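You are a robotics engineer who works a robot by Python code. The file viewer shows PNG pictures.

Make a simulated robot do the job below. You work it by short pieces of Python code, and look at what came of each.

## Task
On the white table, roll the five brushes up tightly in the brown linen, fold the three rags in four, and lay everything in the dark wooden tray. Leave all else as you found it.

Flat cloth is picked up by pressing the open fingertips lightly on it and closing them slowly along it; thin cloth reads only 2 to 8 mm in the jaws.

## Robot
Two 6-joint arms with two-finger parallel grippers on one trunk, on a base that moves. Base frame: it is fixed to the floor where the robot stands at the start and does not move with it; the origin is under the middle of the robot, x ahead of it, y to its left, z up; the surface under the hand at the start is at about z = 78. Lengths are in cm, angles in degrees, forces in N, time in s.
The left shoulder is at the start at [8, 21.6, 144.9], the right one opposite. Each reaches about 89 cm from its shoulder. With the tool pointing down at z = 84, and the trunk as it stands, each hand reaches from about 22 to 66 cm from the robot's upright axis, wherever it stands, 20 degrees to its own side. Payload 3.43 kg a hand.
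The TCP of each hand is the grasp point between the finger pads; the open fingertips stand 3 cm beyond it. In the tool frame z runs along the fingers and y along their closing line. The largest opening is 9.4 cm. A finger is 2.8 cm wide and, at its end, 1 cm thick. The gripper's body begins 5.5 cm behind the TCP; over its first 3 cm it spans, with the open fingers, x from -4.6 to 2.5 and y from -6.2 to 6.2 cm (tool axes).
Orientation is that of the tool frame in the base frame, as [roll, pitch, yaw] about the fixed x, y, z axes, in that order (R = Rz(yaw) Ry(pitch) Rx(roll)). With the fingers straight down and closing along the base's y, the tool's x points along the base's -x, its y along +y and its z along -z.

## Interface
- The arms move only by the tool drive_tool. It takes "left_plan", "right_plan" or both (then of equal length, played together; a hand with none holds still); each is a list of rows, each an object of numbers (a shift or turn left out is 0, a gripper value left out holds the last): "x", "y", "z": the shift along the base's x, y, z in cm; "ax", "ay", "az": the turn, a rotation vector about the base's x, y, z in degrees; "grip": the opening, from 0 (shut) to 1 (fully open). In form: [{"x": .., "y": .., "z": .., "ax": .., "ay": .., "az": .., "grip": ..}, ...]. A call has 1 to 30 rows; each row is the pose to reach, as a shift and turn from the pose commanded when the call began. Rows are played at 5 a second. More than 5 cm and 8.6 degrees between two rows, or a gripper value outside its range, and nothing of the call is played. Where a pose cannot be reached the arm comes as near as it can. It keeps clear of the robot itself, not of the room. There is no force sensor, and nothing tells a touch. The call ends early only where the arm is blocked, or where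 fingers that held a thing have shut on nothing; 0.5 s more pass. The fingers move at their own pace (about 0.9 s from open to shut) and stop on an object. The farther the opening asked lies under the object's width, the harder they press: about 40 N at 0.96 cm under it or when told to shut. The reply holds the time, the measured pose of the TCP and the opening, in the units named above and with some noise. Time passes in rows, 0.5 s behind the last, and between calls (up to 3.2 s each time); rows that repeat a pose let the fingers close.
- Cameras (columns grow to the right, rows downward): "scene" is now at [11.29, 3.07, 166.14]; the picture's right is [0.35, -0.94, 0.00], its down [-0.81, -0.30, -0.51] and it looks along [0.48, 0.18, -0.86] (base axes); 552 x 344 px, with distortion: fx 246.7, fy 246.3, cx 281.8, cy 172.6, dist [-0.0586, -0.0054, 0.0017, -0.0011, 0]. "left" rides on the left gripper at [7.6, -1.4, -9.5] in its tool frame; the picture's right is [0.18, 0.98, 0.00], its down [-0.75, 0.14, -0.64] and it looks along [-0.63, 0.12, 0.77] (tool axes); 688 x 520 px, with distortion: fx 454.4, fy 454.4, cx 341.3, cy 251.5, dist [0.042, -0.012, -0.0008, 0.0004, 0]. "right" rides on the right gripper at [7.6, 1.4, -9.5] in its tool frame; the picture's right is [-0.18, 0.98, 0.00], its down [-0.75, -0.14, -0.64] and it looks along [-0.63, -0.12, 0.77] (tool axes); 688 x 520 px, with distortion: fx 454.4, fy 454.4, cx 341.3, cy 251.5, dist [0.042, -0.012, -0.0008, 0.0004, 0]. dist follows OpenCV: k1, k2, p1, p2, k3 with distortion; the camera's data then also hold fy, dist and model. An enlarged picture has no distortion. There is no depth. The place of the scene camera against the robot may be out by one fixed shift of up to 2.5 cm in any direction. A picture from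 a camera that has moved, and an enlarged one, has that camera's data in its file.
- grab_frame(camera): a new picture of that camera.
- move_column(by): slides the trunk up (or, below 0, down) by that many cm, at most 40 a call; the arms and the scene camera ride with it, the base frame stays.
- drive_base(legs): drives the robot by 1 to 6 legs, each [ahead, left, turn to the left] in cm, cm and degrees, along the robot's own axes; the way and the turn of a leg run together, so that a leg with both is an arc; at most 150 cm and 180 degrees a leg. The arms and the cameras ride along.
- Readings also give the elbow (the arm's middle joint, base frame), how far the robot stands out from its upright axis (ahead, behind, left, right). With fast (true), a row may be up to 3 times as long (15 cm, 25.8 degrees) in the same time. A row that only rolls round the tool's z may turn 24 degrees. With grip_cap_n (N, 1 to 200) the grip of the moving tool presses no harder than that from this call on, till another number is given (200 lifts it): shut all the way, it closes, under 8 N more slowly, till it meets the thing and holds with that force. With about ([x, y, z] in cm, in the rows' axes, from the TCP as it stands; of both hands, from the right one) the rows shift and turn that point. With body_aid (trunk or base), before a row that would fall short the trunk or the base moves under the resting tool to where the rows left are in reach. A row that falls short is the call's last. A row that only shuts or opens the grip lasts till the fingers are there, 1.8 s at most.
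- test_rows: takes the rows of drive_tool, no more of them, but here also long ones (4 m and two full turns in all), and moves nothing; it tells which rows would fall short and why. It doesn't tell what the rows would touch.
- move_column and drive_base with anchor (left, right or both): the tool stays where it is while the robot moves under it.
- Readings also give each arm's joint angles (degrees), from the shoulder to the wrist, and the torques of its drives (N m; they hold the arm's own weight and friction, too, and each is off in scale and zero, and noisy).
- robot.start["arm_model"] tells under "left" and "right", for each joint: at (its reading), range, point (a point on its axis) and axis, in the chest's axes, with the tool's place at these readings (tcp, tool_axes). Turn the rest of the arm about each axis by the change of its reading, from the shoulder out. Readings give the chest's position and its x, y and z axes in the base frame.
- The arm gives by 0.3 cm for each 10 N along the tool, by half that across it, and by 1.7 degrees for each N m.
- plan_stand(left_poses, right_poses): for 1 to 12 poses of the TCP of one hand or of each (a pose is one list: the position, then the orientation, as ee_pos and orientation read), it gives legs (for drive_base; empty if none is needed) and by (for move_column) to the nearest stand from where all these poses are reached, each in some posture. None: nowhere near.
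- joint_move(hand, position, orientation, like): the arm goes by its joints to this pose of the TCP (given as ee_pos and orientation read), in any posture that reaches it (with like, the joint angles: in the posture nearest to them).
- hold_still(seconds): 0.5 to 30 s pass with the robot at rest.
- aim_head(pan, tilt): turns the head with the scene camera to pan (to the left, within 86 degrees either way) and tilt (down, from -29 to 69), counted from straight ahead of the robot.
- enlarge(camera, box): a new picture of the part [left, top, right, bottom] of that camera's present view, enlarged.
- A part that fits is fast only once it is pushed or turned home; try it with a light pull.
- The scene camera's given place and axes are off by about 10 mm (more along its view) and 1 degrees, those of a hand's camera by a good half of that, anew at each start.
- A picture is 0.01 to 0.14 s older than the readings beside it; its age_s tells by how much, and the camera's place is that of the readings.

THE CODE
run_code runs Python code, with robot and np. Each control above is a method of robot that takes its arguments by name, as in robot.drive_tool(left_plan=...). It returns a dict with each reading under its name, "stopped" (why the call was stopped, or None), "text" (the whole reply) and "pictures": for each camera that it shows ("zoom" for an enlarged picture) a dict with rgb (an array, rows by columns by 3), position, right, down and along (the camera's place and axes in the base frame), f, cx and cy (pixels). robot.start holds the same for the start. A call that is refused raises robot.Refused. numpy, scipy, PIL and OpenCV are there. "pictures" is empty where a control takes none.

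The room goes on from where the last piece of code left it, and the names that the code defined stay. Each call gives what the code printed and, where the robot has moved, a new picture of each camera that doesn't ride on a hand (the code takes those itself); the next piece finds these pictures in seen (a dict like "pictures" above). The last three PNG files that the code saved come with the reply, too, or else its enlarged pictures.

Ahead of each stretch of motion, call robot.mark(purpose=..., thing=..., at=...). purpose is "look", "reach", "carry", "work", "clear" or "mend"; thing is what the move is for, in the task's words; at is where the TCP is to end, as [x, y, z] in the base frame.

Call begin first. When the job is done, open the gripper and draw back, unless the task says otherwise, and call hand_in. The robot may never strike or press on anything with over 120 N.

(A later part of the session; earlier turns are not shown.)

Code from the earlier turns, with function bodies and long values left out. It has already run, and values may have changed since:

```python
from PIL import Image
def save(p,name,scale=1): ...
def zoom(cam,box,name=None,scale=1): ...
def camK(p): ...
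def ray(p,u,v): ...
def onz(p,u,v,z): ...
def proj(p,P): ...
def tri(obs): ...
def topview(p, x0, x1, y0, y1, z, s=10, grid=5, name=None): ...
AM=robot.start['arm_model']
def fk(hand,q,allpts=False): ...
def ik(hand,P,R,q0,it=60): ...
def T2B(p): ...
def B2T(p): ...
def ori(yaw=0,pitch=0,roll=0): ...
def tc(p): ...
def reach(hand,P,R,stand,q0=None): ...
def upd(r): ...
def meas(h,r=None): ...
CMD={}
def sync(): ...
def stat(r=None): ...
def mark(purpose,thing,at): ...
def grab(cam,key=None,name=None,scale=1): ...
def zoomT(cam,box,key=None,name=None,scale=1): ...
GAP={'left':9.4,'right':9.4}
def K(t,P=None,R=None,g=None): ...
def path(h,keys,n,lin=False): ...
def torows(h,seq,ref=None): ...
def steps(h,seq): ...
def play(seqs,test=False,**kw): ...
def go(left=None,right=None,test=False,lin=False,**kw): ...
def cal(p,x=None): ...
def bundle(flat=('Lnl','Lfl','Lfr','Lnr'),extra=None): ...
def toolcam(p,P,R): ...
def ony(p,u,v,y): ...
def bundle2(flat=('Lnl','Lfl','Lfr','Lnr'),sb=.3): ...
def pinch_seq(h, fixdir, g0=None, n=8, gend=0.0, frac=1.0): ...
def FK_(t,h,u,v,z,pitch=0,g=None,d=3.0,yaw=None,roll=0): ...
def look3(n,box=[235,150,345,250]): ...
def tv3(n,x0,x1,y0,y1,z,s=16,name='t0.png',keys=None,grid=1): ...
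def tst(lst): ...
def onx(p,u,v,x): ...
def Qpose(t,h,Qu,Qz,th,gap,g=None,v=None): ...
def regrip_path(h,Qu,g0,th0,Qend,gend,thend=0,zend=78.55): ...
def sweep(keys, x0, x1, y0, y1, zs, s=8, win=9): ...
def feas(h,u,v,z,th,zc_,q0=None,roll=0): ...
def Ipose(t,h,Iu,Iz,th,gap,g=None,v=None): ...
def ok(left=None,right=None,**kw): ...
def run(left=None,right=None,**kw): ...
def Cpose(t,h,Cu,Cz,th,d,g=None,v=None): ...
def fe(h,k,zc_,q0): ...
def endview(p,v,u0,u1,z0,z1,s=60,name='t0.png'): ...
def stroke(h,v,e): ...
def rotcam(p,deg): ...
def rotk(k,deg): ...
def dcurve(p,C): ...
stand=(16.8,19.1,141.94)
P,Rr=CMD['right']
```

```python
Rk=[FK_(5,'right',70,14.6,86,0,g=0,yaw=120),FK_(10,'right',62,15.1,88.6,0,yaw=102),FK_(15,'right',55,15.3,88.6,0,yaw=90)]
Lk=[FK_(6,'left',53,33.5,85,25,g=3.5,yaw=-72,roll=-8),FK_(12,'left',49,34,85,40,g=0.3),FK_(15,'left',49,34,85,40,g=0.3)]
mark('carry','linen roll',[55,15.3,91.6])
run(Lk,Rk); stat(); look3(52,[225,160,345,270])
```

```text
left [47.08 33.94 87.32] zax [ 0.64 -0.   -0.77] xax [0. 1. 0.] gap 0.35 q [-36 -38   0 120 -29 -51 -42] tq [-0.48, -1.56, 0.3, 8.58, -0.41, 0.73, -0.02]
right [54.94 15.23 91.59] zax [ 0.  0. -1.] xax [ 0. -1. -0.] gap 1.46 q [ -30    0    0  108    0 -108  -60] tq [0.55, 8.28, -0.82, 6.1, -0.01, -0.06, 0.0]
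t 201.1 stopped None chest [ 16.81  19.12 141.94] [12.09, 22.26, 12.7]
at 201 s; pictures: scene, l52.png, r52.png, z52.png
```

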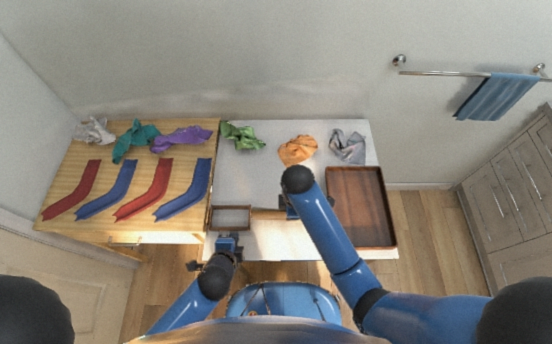

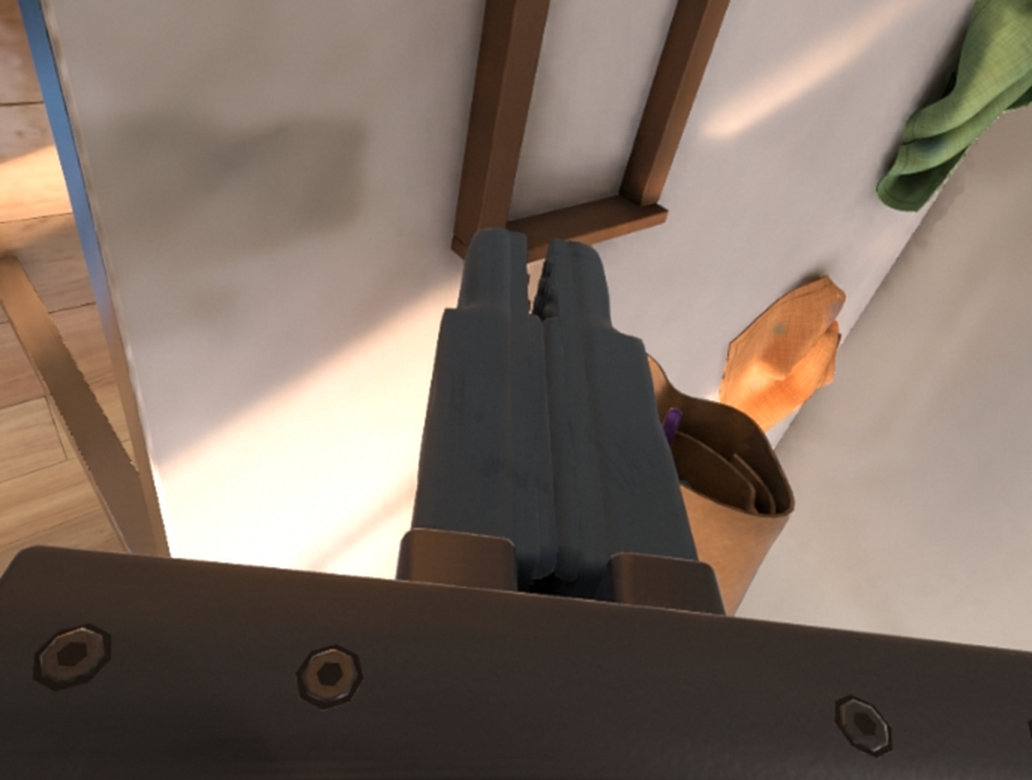

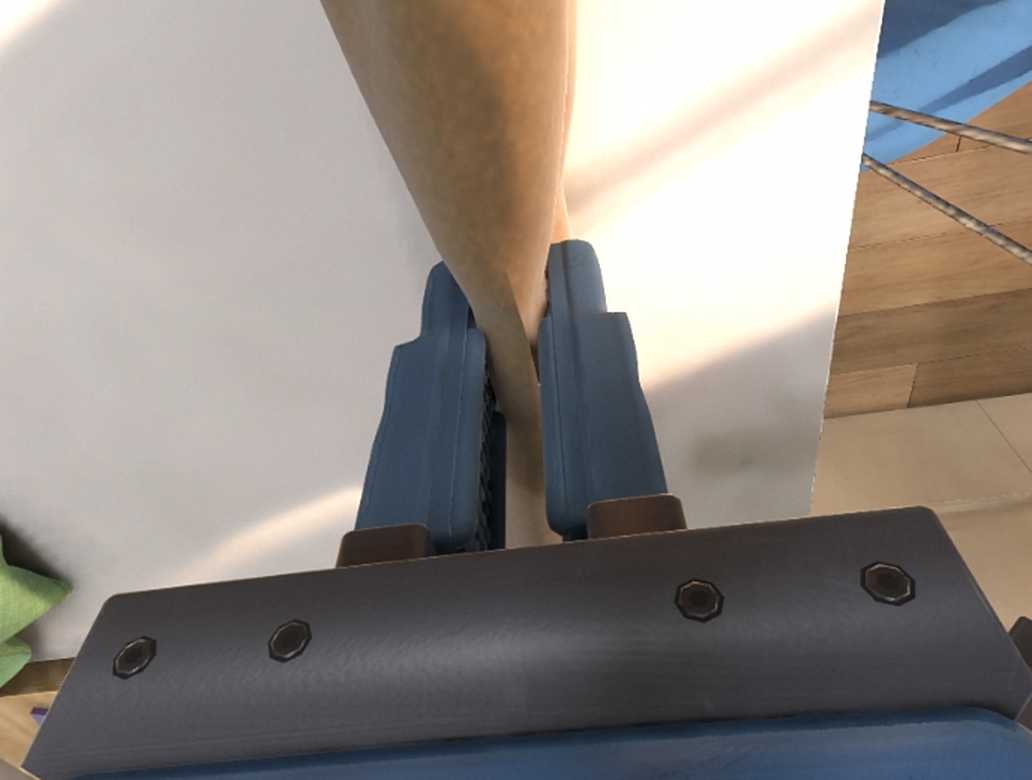

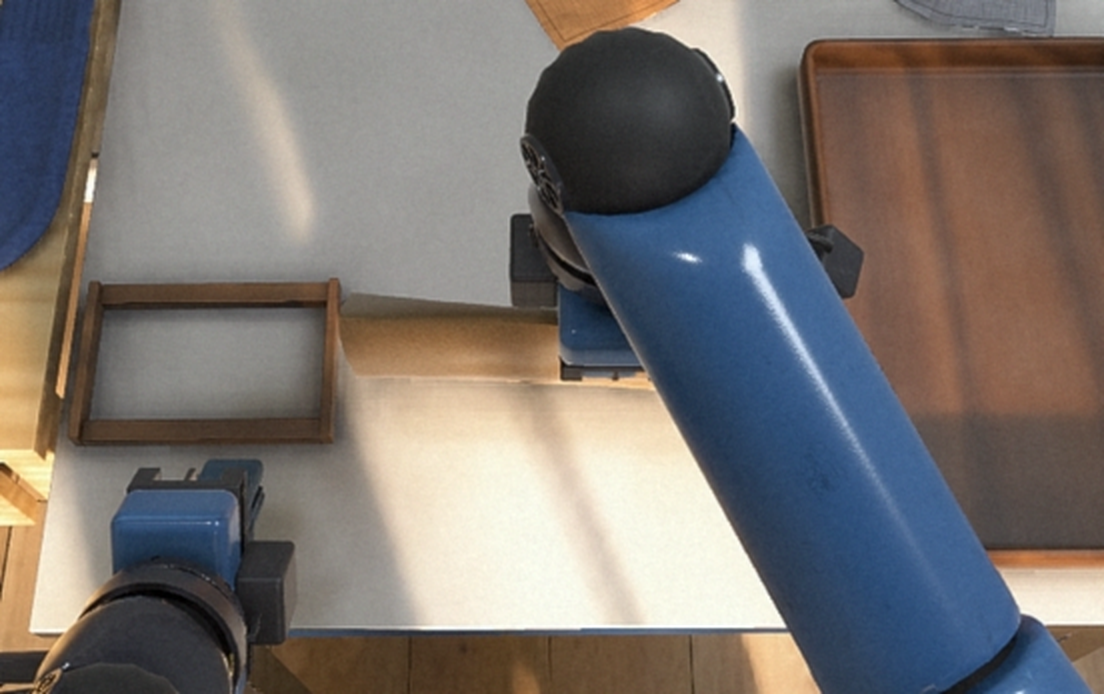

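```python
stat()
zoomT('scene',[250,190,320,240],'se52','t0.png',2)
zoomT('left',[380,200,580,420],'le52','t1.png',1.5)
print(proj(cal('l52'),[[55,28.5,z] for z in [78,80,82,84,86,88,90]])*1.5)
print(proj(cal('se52'),[[55,28.5,z] for z in [78,80,82,84,86,88,90]])*2)
```

```text
left [47.08 33.94 87.32] zax [ 0.64 -0.   -0.77] xax [0. 1. 0.] gap 0.35 q [-36 -38   0 120 -29 -51 -42] tq [-0.48, -1.56, 0.3, 8.58, -0.41, 0.73, -0.02]
right [54.94 15.23 91.59] zax [ 0.  0. -1.] xax [ 0. -1. -0.] gap 1.46 q [ -30    0    0  108    0 -108  -60] tq [0.55, 8.28, -0.82, 6.1, -0.01, -0.06, 0.0]
t 201.1 stopped None chest [ 16.81  19.12 141.94] [12.09, 22.26, 12.7]
[[494.69 274.77]
 [530.66 304.68]
 [569.84 337.22]
 [612.74 372.79]
 [659.99 411.9 ]
 [712.39 455.19]
 [770.95 503.49]]
[[141.26 480.4 ]
 [133.06 456.37]
 [124.52 431.33]
 [115.6  405.2 ]
 [106.29 377.92]
 [ 96.56 349.41]
 [ 86.38 319.58]]
at 201 s; pictures: t0.png, t1.png
```

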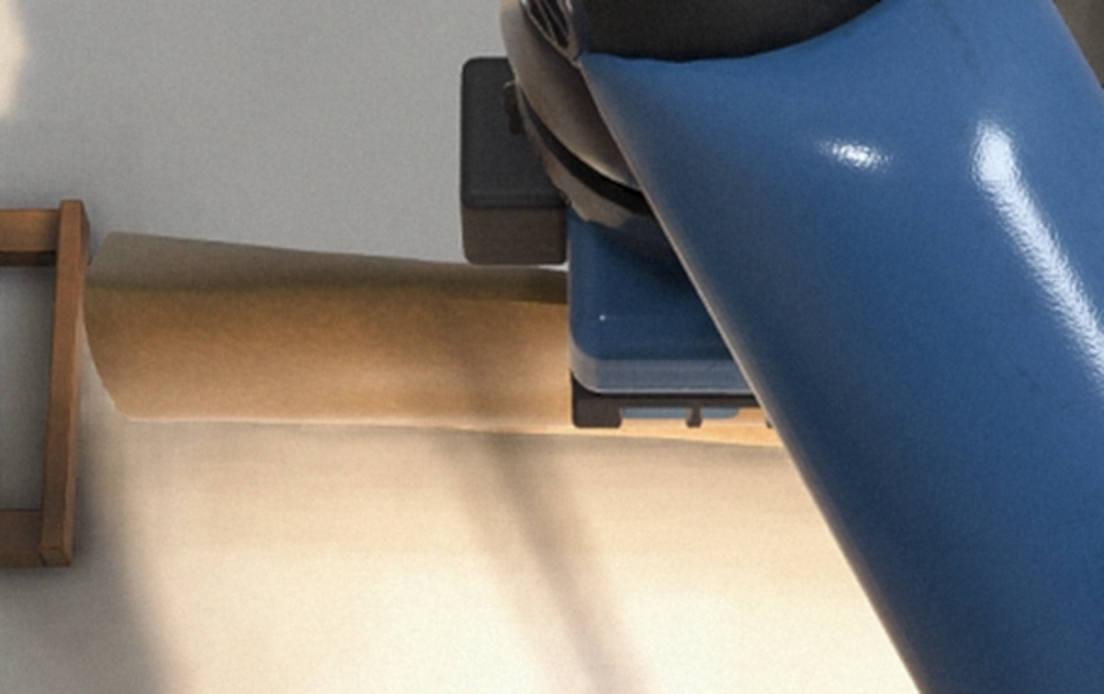

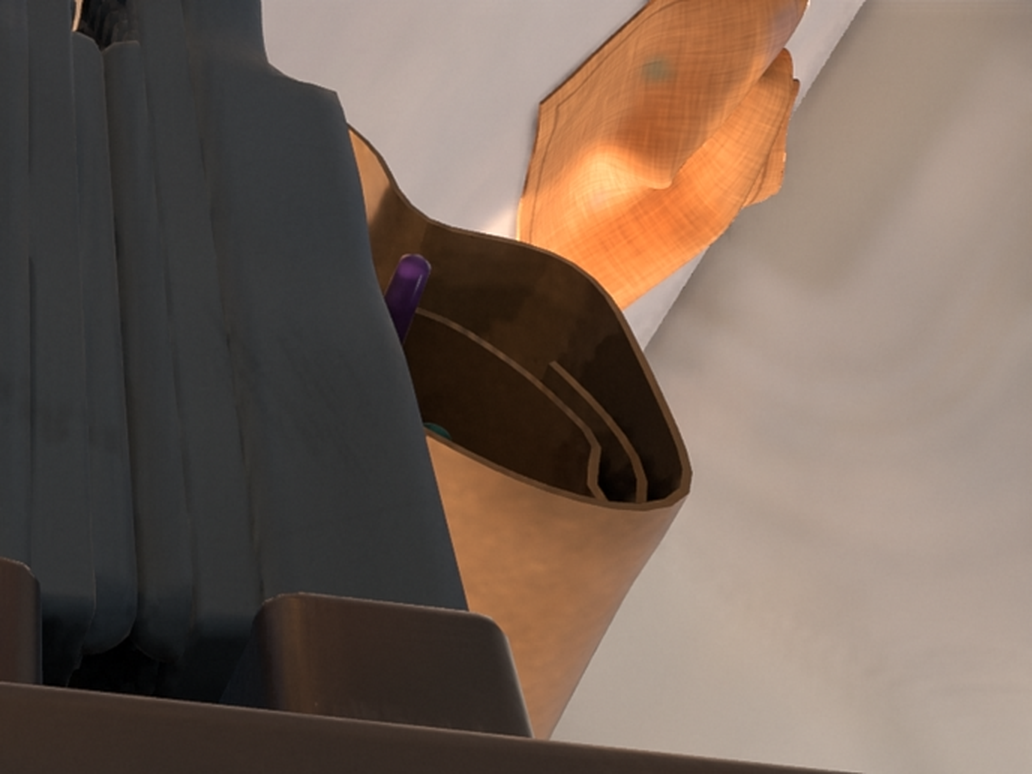

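```python
endview(cal('l52'),28.6,48,64,77,93,s=45,name='t0.png')
ims=[topview(cal(k),46,66,0,32,78.1,s=16,grid=2) for k in ['z52','r52']]
Image.fromarray(np.vstack(ims)).save('t1.png')
```

```text
at 201 s; pictures: t0.png, t1.png
```

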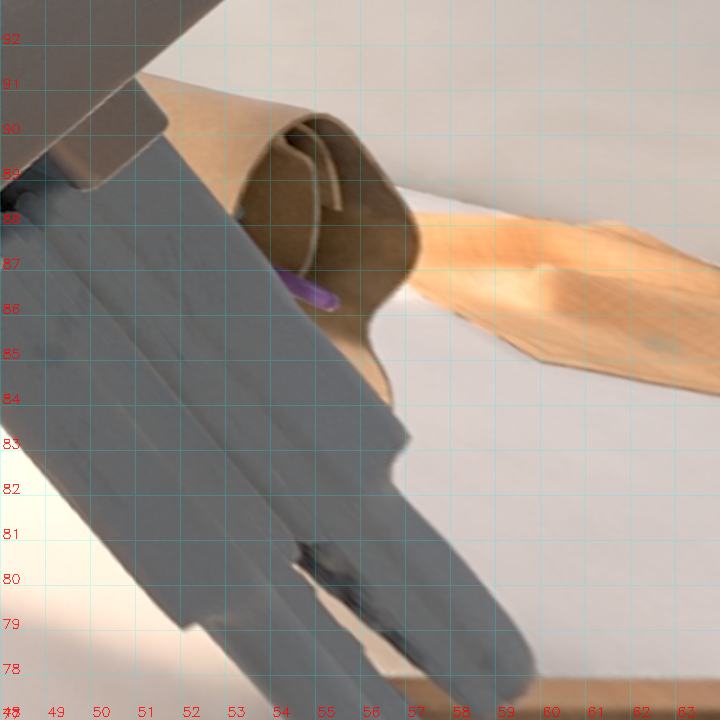

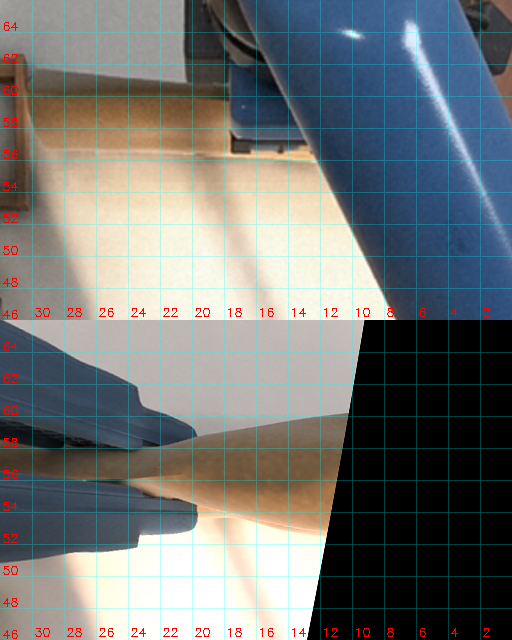

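```python
Rk=[FK_(4,'right',59.5,15.3,87.6,0,g=0),FK_(8,'right',64,15.3,85.4,0),FK_(12,'right',67.3,15.3,82.6,0),FK_(15,'right',68.6,15.3,80.7,0)]
Lk=[FK_(5,'left',49,33,85,40,g=0.3),FK_(15,'left',55,22,83.5,42,g=0.3)]
mark('work','linen roll: lay it over its free end',[68.6,15.3,83.7])
run(Lk,Rk); stat(); look3(53,[235,150,345,260])
```

```text
left [52.94 21.99 85.7 ] zax [ 0.67  0.   -0.74] xax [0. 1. 0.] gap 0.35 q [-52 -18   0 105 -36 -63 -28] tq [-0.35, 3.67, 0.02, 9.26, -0.52, 0.35, -0.06]
right [68.55 15.28 83.73] zax [ 0.  0. -1.] xax [ 0. -1. -0.] gap 1.46 q [-22  19   0  69   0 -88 -68] tq [0.27, 13.38, -0.86, 6.59, -0.04, -0.11, 0.07]
t 204.7 stopped None chest [ 16.81  19.12 141.94] [12.09, 22.26, 12.7]
at 205 s; pictures: scene, l53.png, r53.png, z53.png
```

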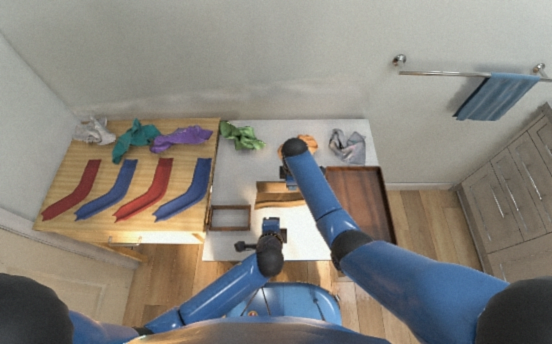

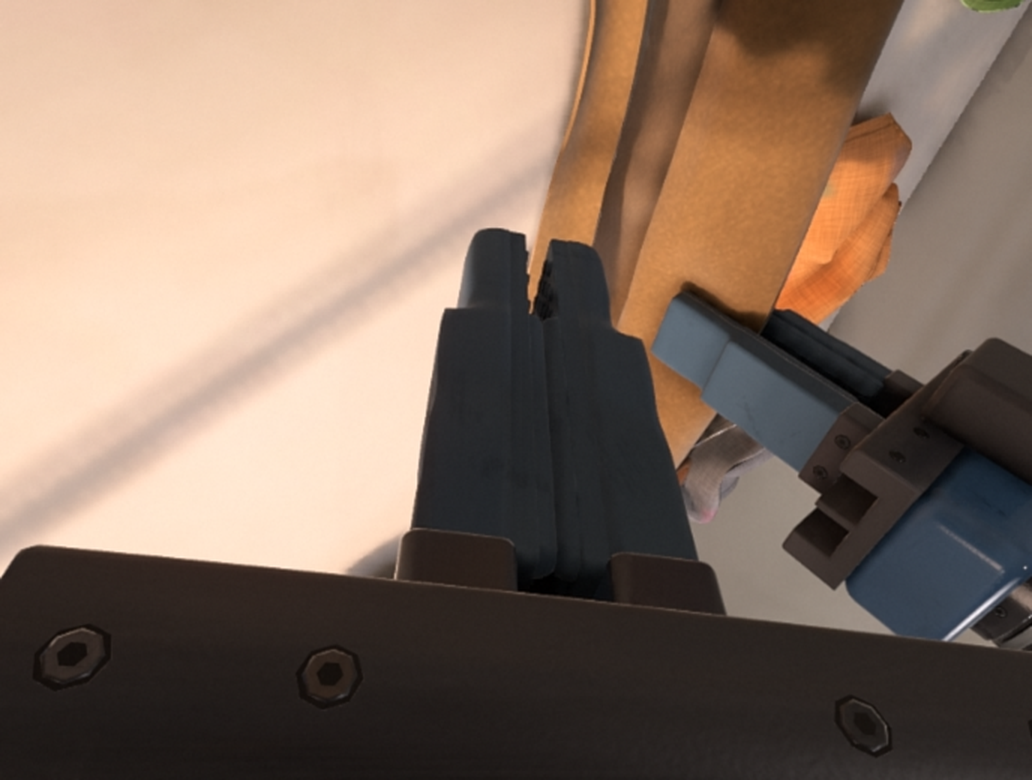

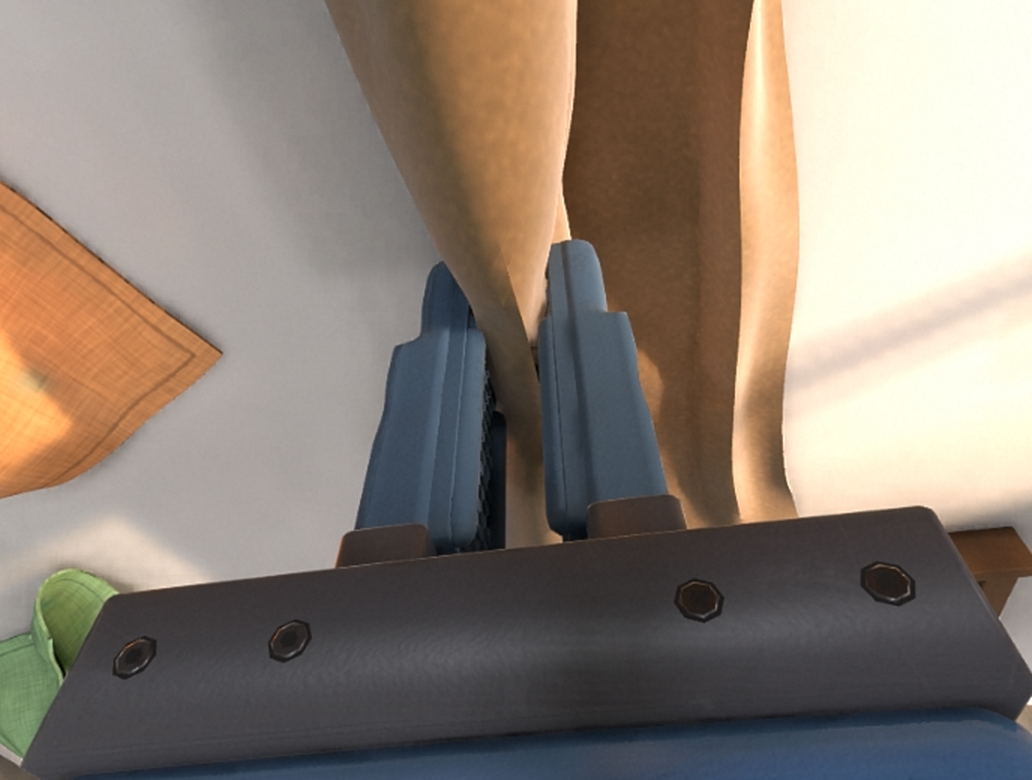

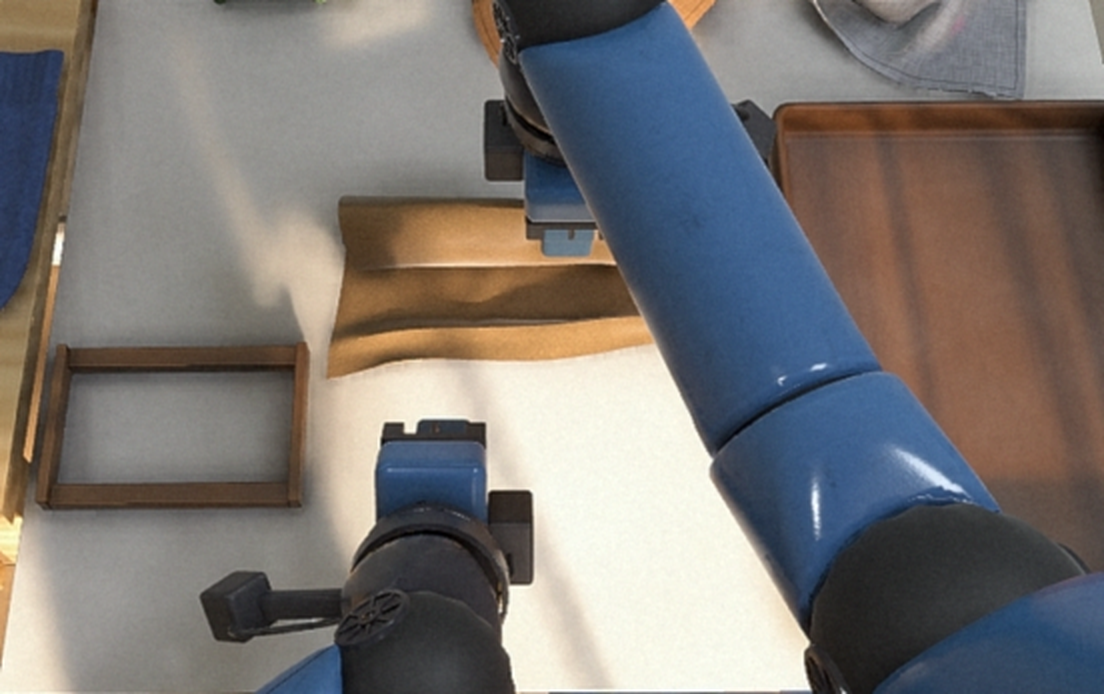

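```python
zoomT('scene',[250,170,315,215],'se53','t1.png',2)
tv3(53,56,74,2,32,78.2,s=26,keys=['se53','r53','l53'])
```

```text
at 205 s; pictures: t1.png, t0.png
```

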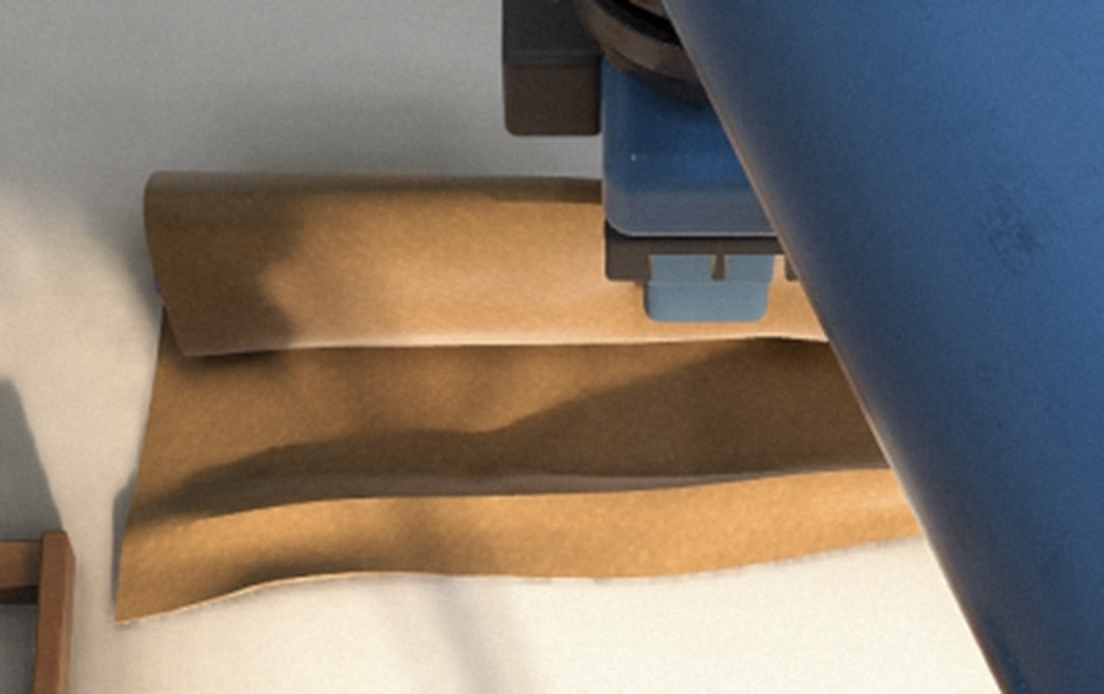

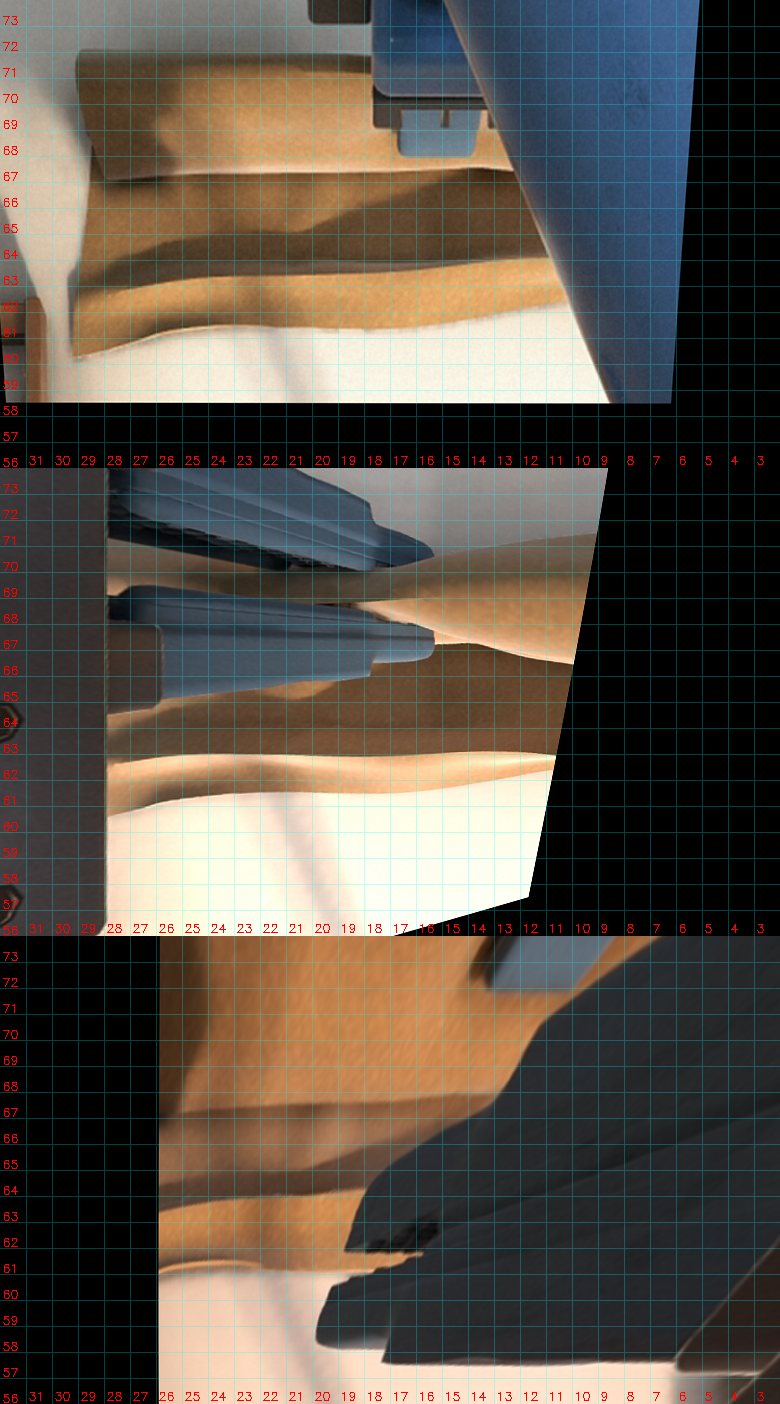

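```python
mark('work','linen roll: tighten',[68.6,15.3,83.3])
GAP['right']=1.5
run(None,[FK_(1,'right',68.6,15.3,80.4,0,g=2.6),FK_(2,'right',68.6,15.3,80.2,0,g=4.4)]); stat(); look3(54,[250,170,315,215])
```

```text
left [52.96 21.98 85.75] zax [ 0.67  0.   -0.74] xax [0. 1. 0.] gap 0.35 q [-52 -18   0 105 -36 -63 -28] tq [-0.4, 3.26, 0.26, 8.68, -0.61, 0.47, 0.04]
right [68.58 15.29 83.27] zax [ 0.  0. -1.] xax [ 0. -1.  0.] gap 4.35 q [-22  20   0  68   0 -87 -68] tq [0.45, 13.81, -0.85, 6.3, 0.0, 0.02, 0.03]
t 205.3 stopped None chest [ 16.8   19.12 141.94] [12.09, 22.26, 12.7]
at 206 s; pictures: scene, l54.png, r54.png, z54.png
```

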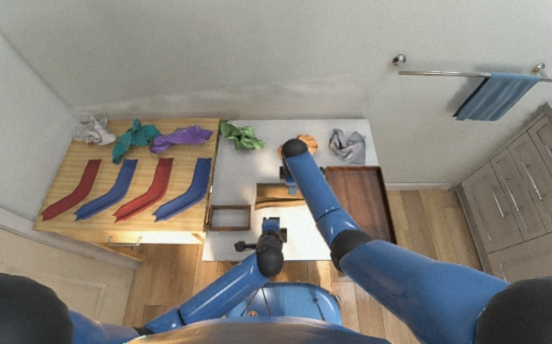

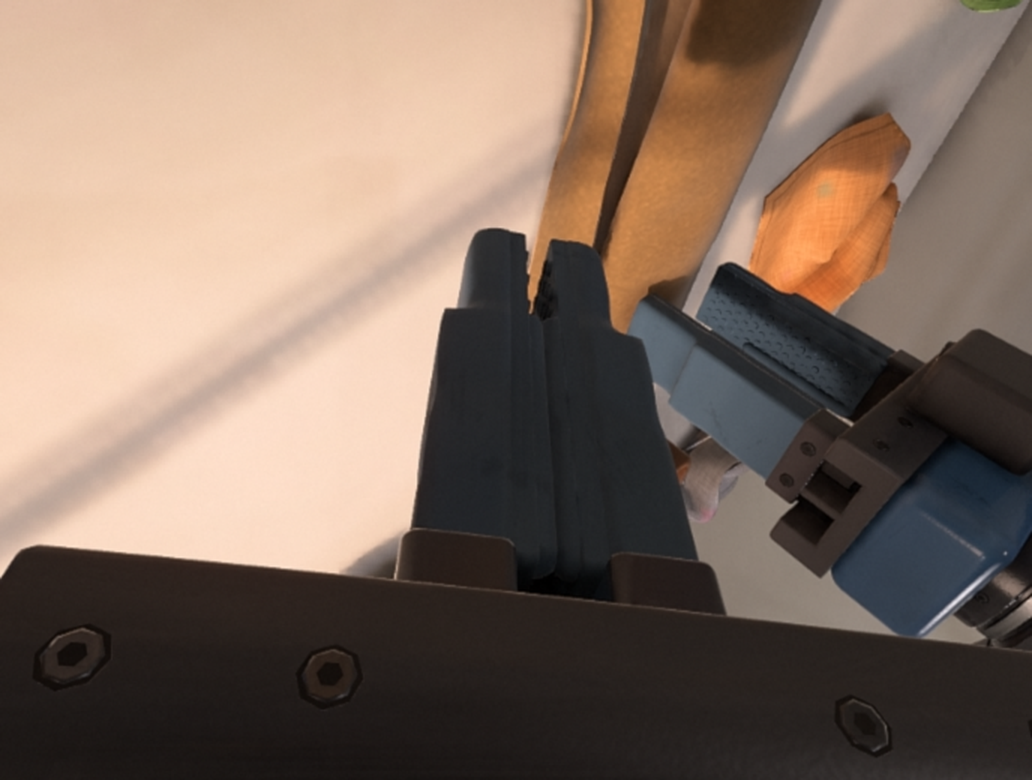

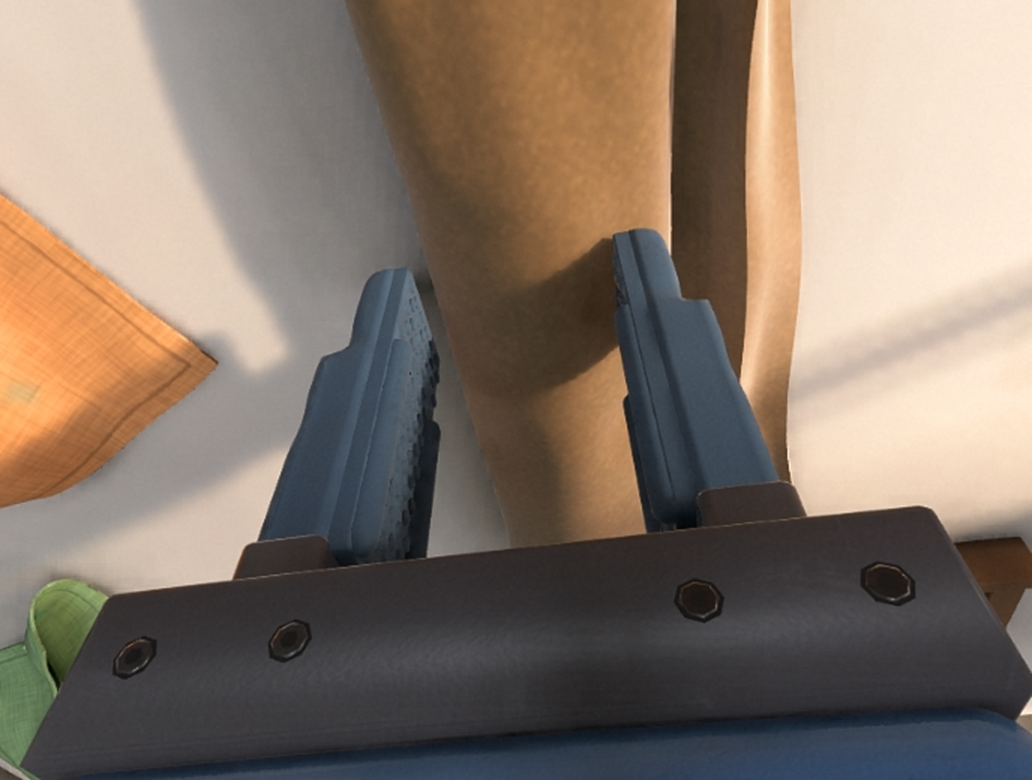

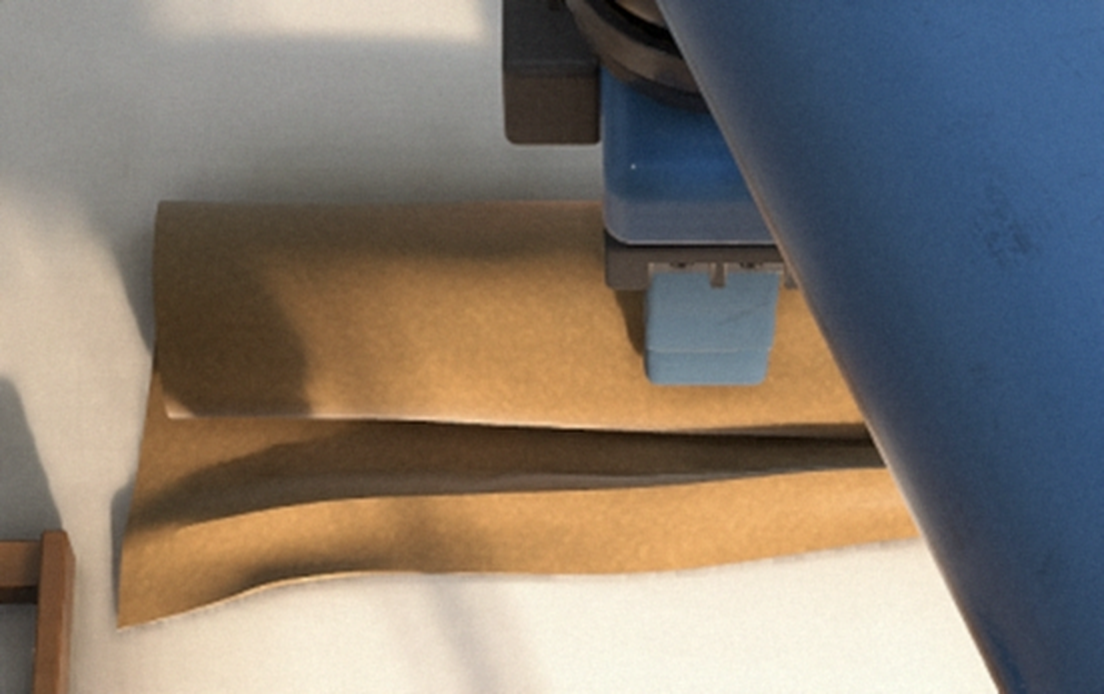

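```python
tv3(54,58,74,4,32,78.9,s=28,keys=['z54','r54','l54'])
```

```text
at 206 s; pictures: t0.png
```

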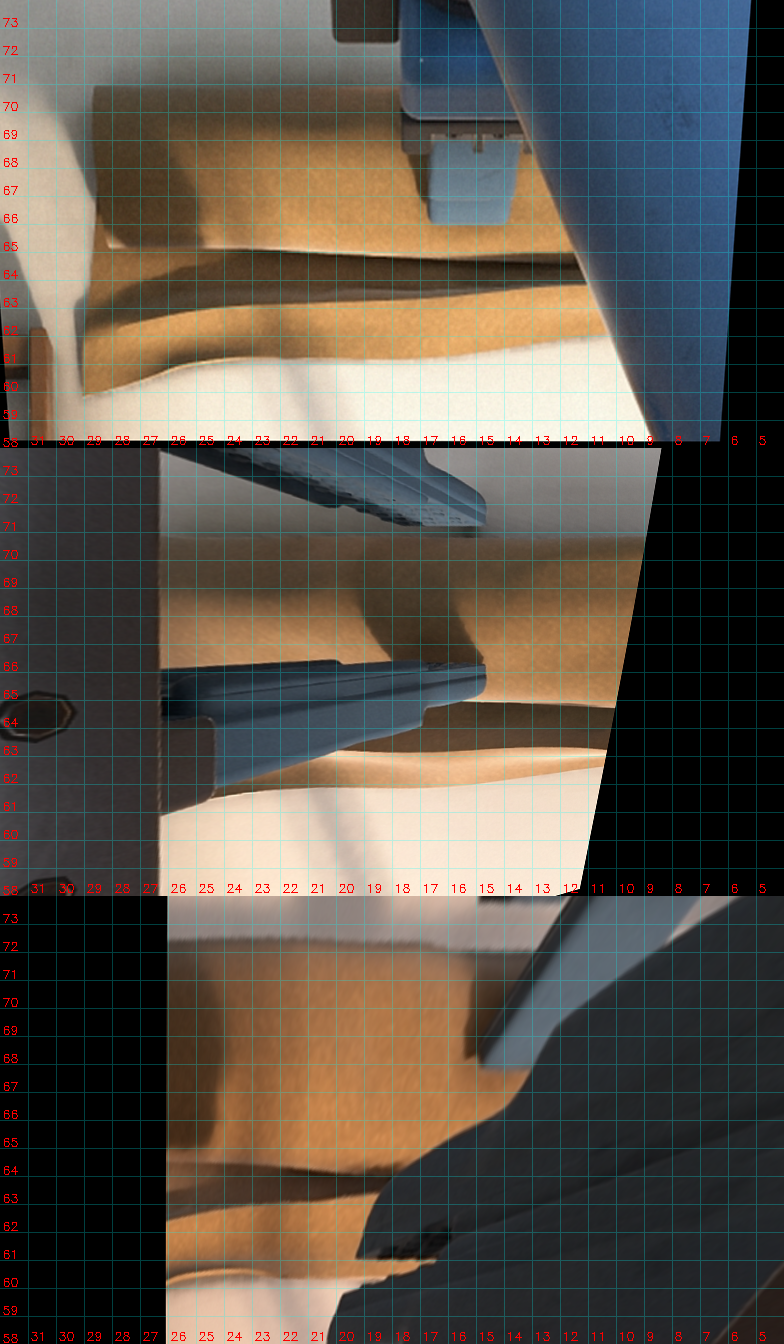

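```python
run(None,[FK_(2,'right',67.8,15.3,80.6,0,g=6.5),FK_(3,'right',67.8,15.3,80.4,0,g=6.5),FK_(6,'right',67.8,15.3,78.4,0,g=6.5)]); stat()
seq=pinch_seq('right',[1,0,0],n=6,gend=4.0,frac=1.0)
n=len(seq)
Lk=[Qpose(n,'left',59.5,81.0,45,0.3,g=0.3,v=15.6)]
play({'right':seq,'left':path('left',Lk,n)},test=True)
play({'right':seq,'left':path('left',Lk,n)}); stat(); look3(55,[250,170,315,215])
```

```text
left [52.95 21.99 85.74] zax [ 0.67  0.   -0.74] xax [0. 1. 0.] gap 0.35 q [-52 -18   0 105 -36 -63 -28] tq [-0.6, 3.54, 0.37, 8.8, -0.61, 0.44, -0.03]
right [67.73 15.27 81.38] zax [ 0.  0. -1.] xax [ 0. -1.  0.] gap 6.45 q [-22  19   0  65   0 -84 -68] tq [0.39, 13.16, -0.9, 6.28, -0.02, -0.02, 0.03]
t 207.3 stopped None chest [ 16.79  19.11 141.94] [12.09, 22.26, 12.7]
{'right': (np.float64(0.21), 0), 'left': (np.float64(1.8), np.float64(0.43))}
every row is in reach
left [58.24 15.57 83.97] zax [ 0.71  0.   -0.71] xax [-0.  1.  0.] gap 0.35 q [-53  -5   0  89 -41 -60 -24] tq [-0.18, 6.89, 0.34, 8.94, -0.55, 0.42, -0.04]
right [69.03 15.29 81.51] zax [ 0.  0. -1.] xax [ 0. -1.  0.] gap 4.35 q [-22  21   0  62   0 -83 -68] tq [0.22, 13.03, -0.86, 5.92, -0.09, 0.13, 0.04]
t 209.2 stopped None chest [ 16.78  19.11 141.94] [12.09, 22.26, 12.7]
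at 209 s; pictures: scene, l55.png, r55.png, z55.png
```

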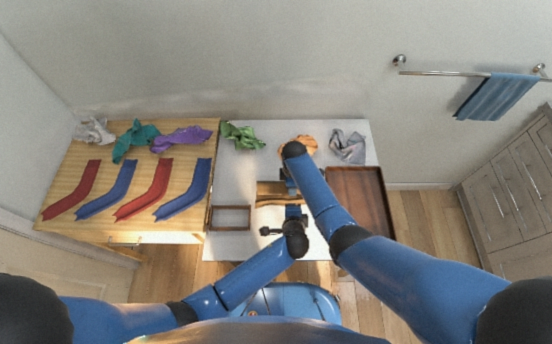

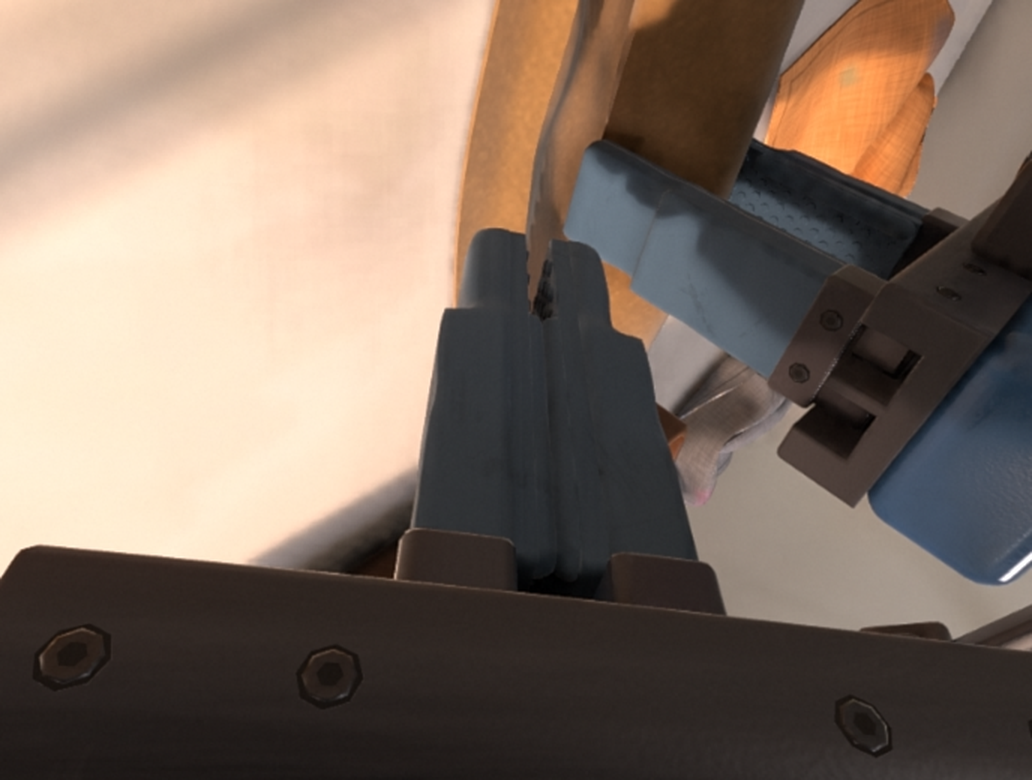

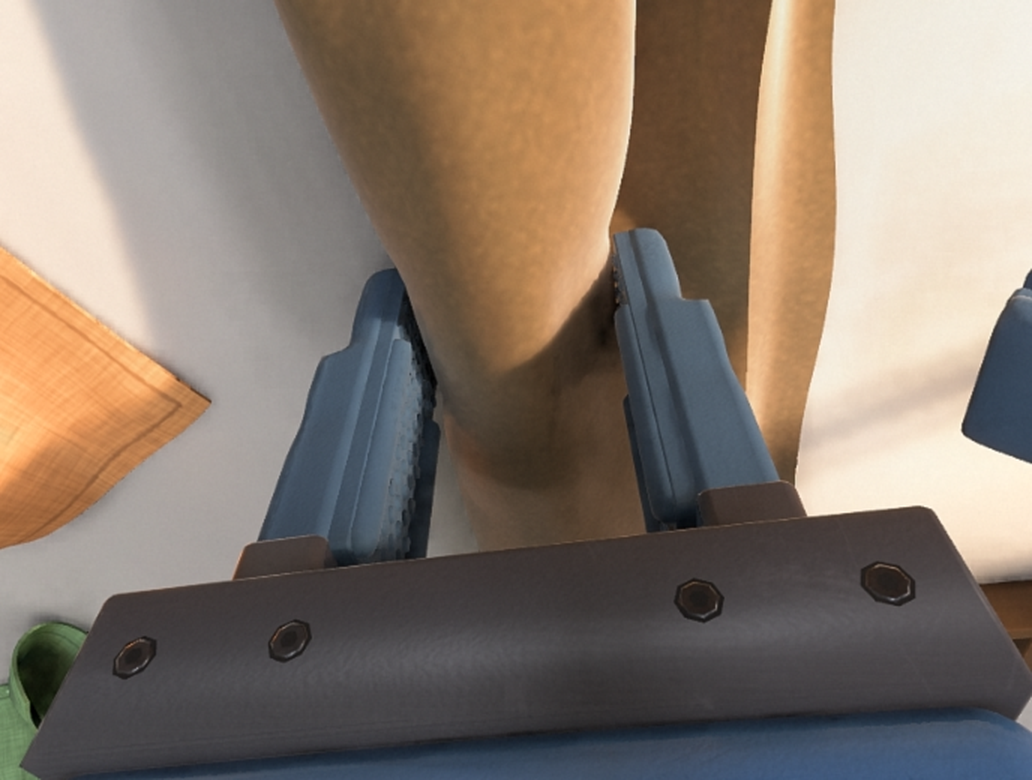

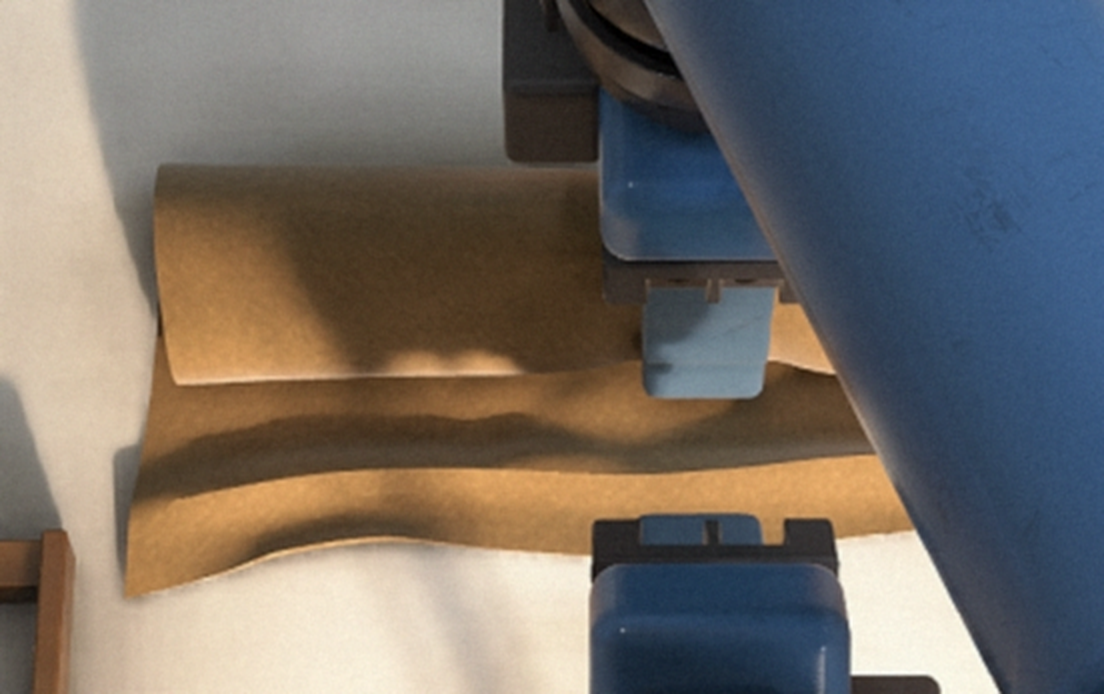

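```python
mark('work','linen: pin the free end',[61.9,15.5,80.9])
run([Qpose(3,'left',63.0,80.0,45,0.3,g=0.3,v=15.5),Qpose(6,'left',63.0,77.85,45,0.3,v=15.5)],None); stat(); print(CMD['left'][0]); look3(56,[250,170,315,215])
```

```text
left [61.74 15.39 81.1 ] zax [ 0.71  0.   -0.7 ] xax [-0.  1.  0.] gap 0.27 q [-49   0   0  78 -42 -53 -23] tq [-1.14, 5.26, 0.11, 5.14, 0.2, 0.15, 0.05]
right [68.98 15.31 81.52] zax [ 0.  0. -1.] xax [ 0. -1.  0.] gap 4.35 q [-22  21   0  62   0 -83 -68] tq [0.32, 13.3, -0.9, 5.35, 0.02, 0.0, 0.05]
t 210.7 stopped None chest [ 16.71  19.13 141.95] [12.09, 22.27, 12.7]
[61.73 15.5  80.82]
at 211 s; pictures: scene, l56.png, r56.png, z56.png
```

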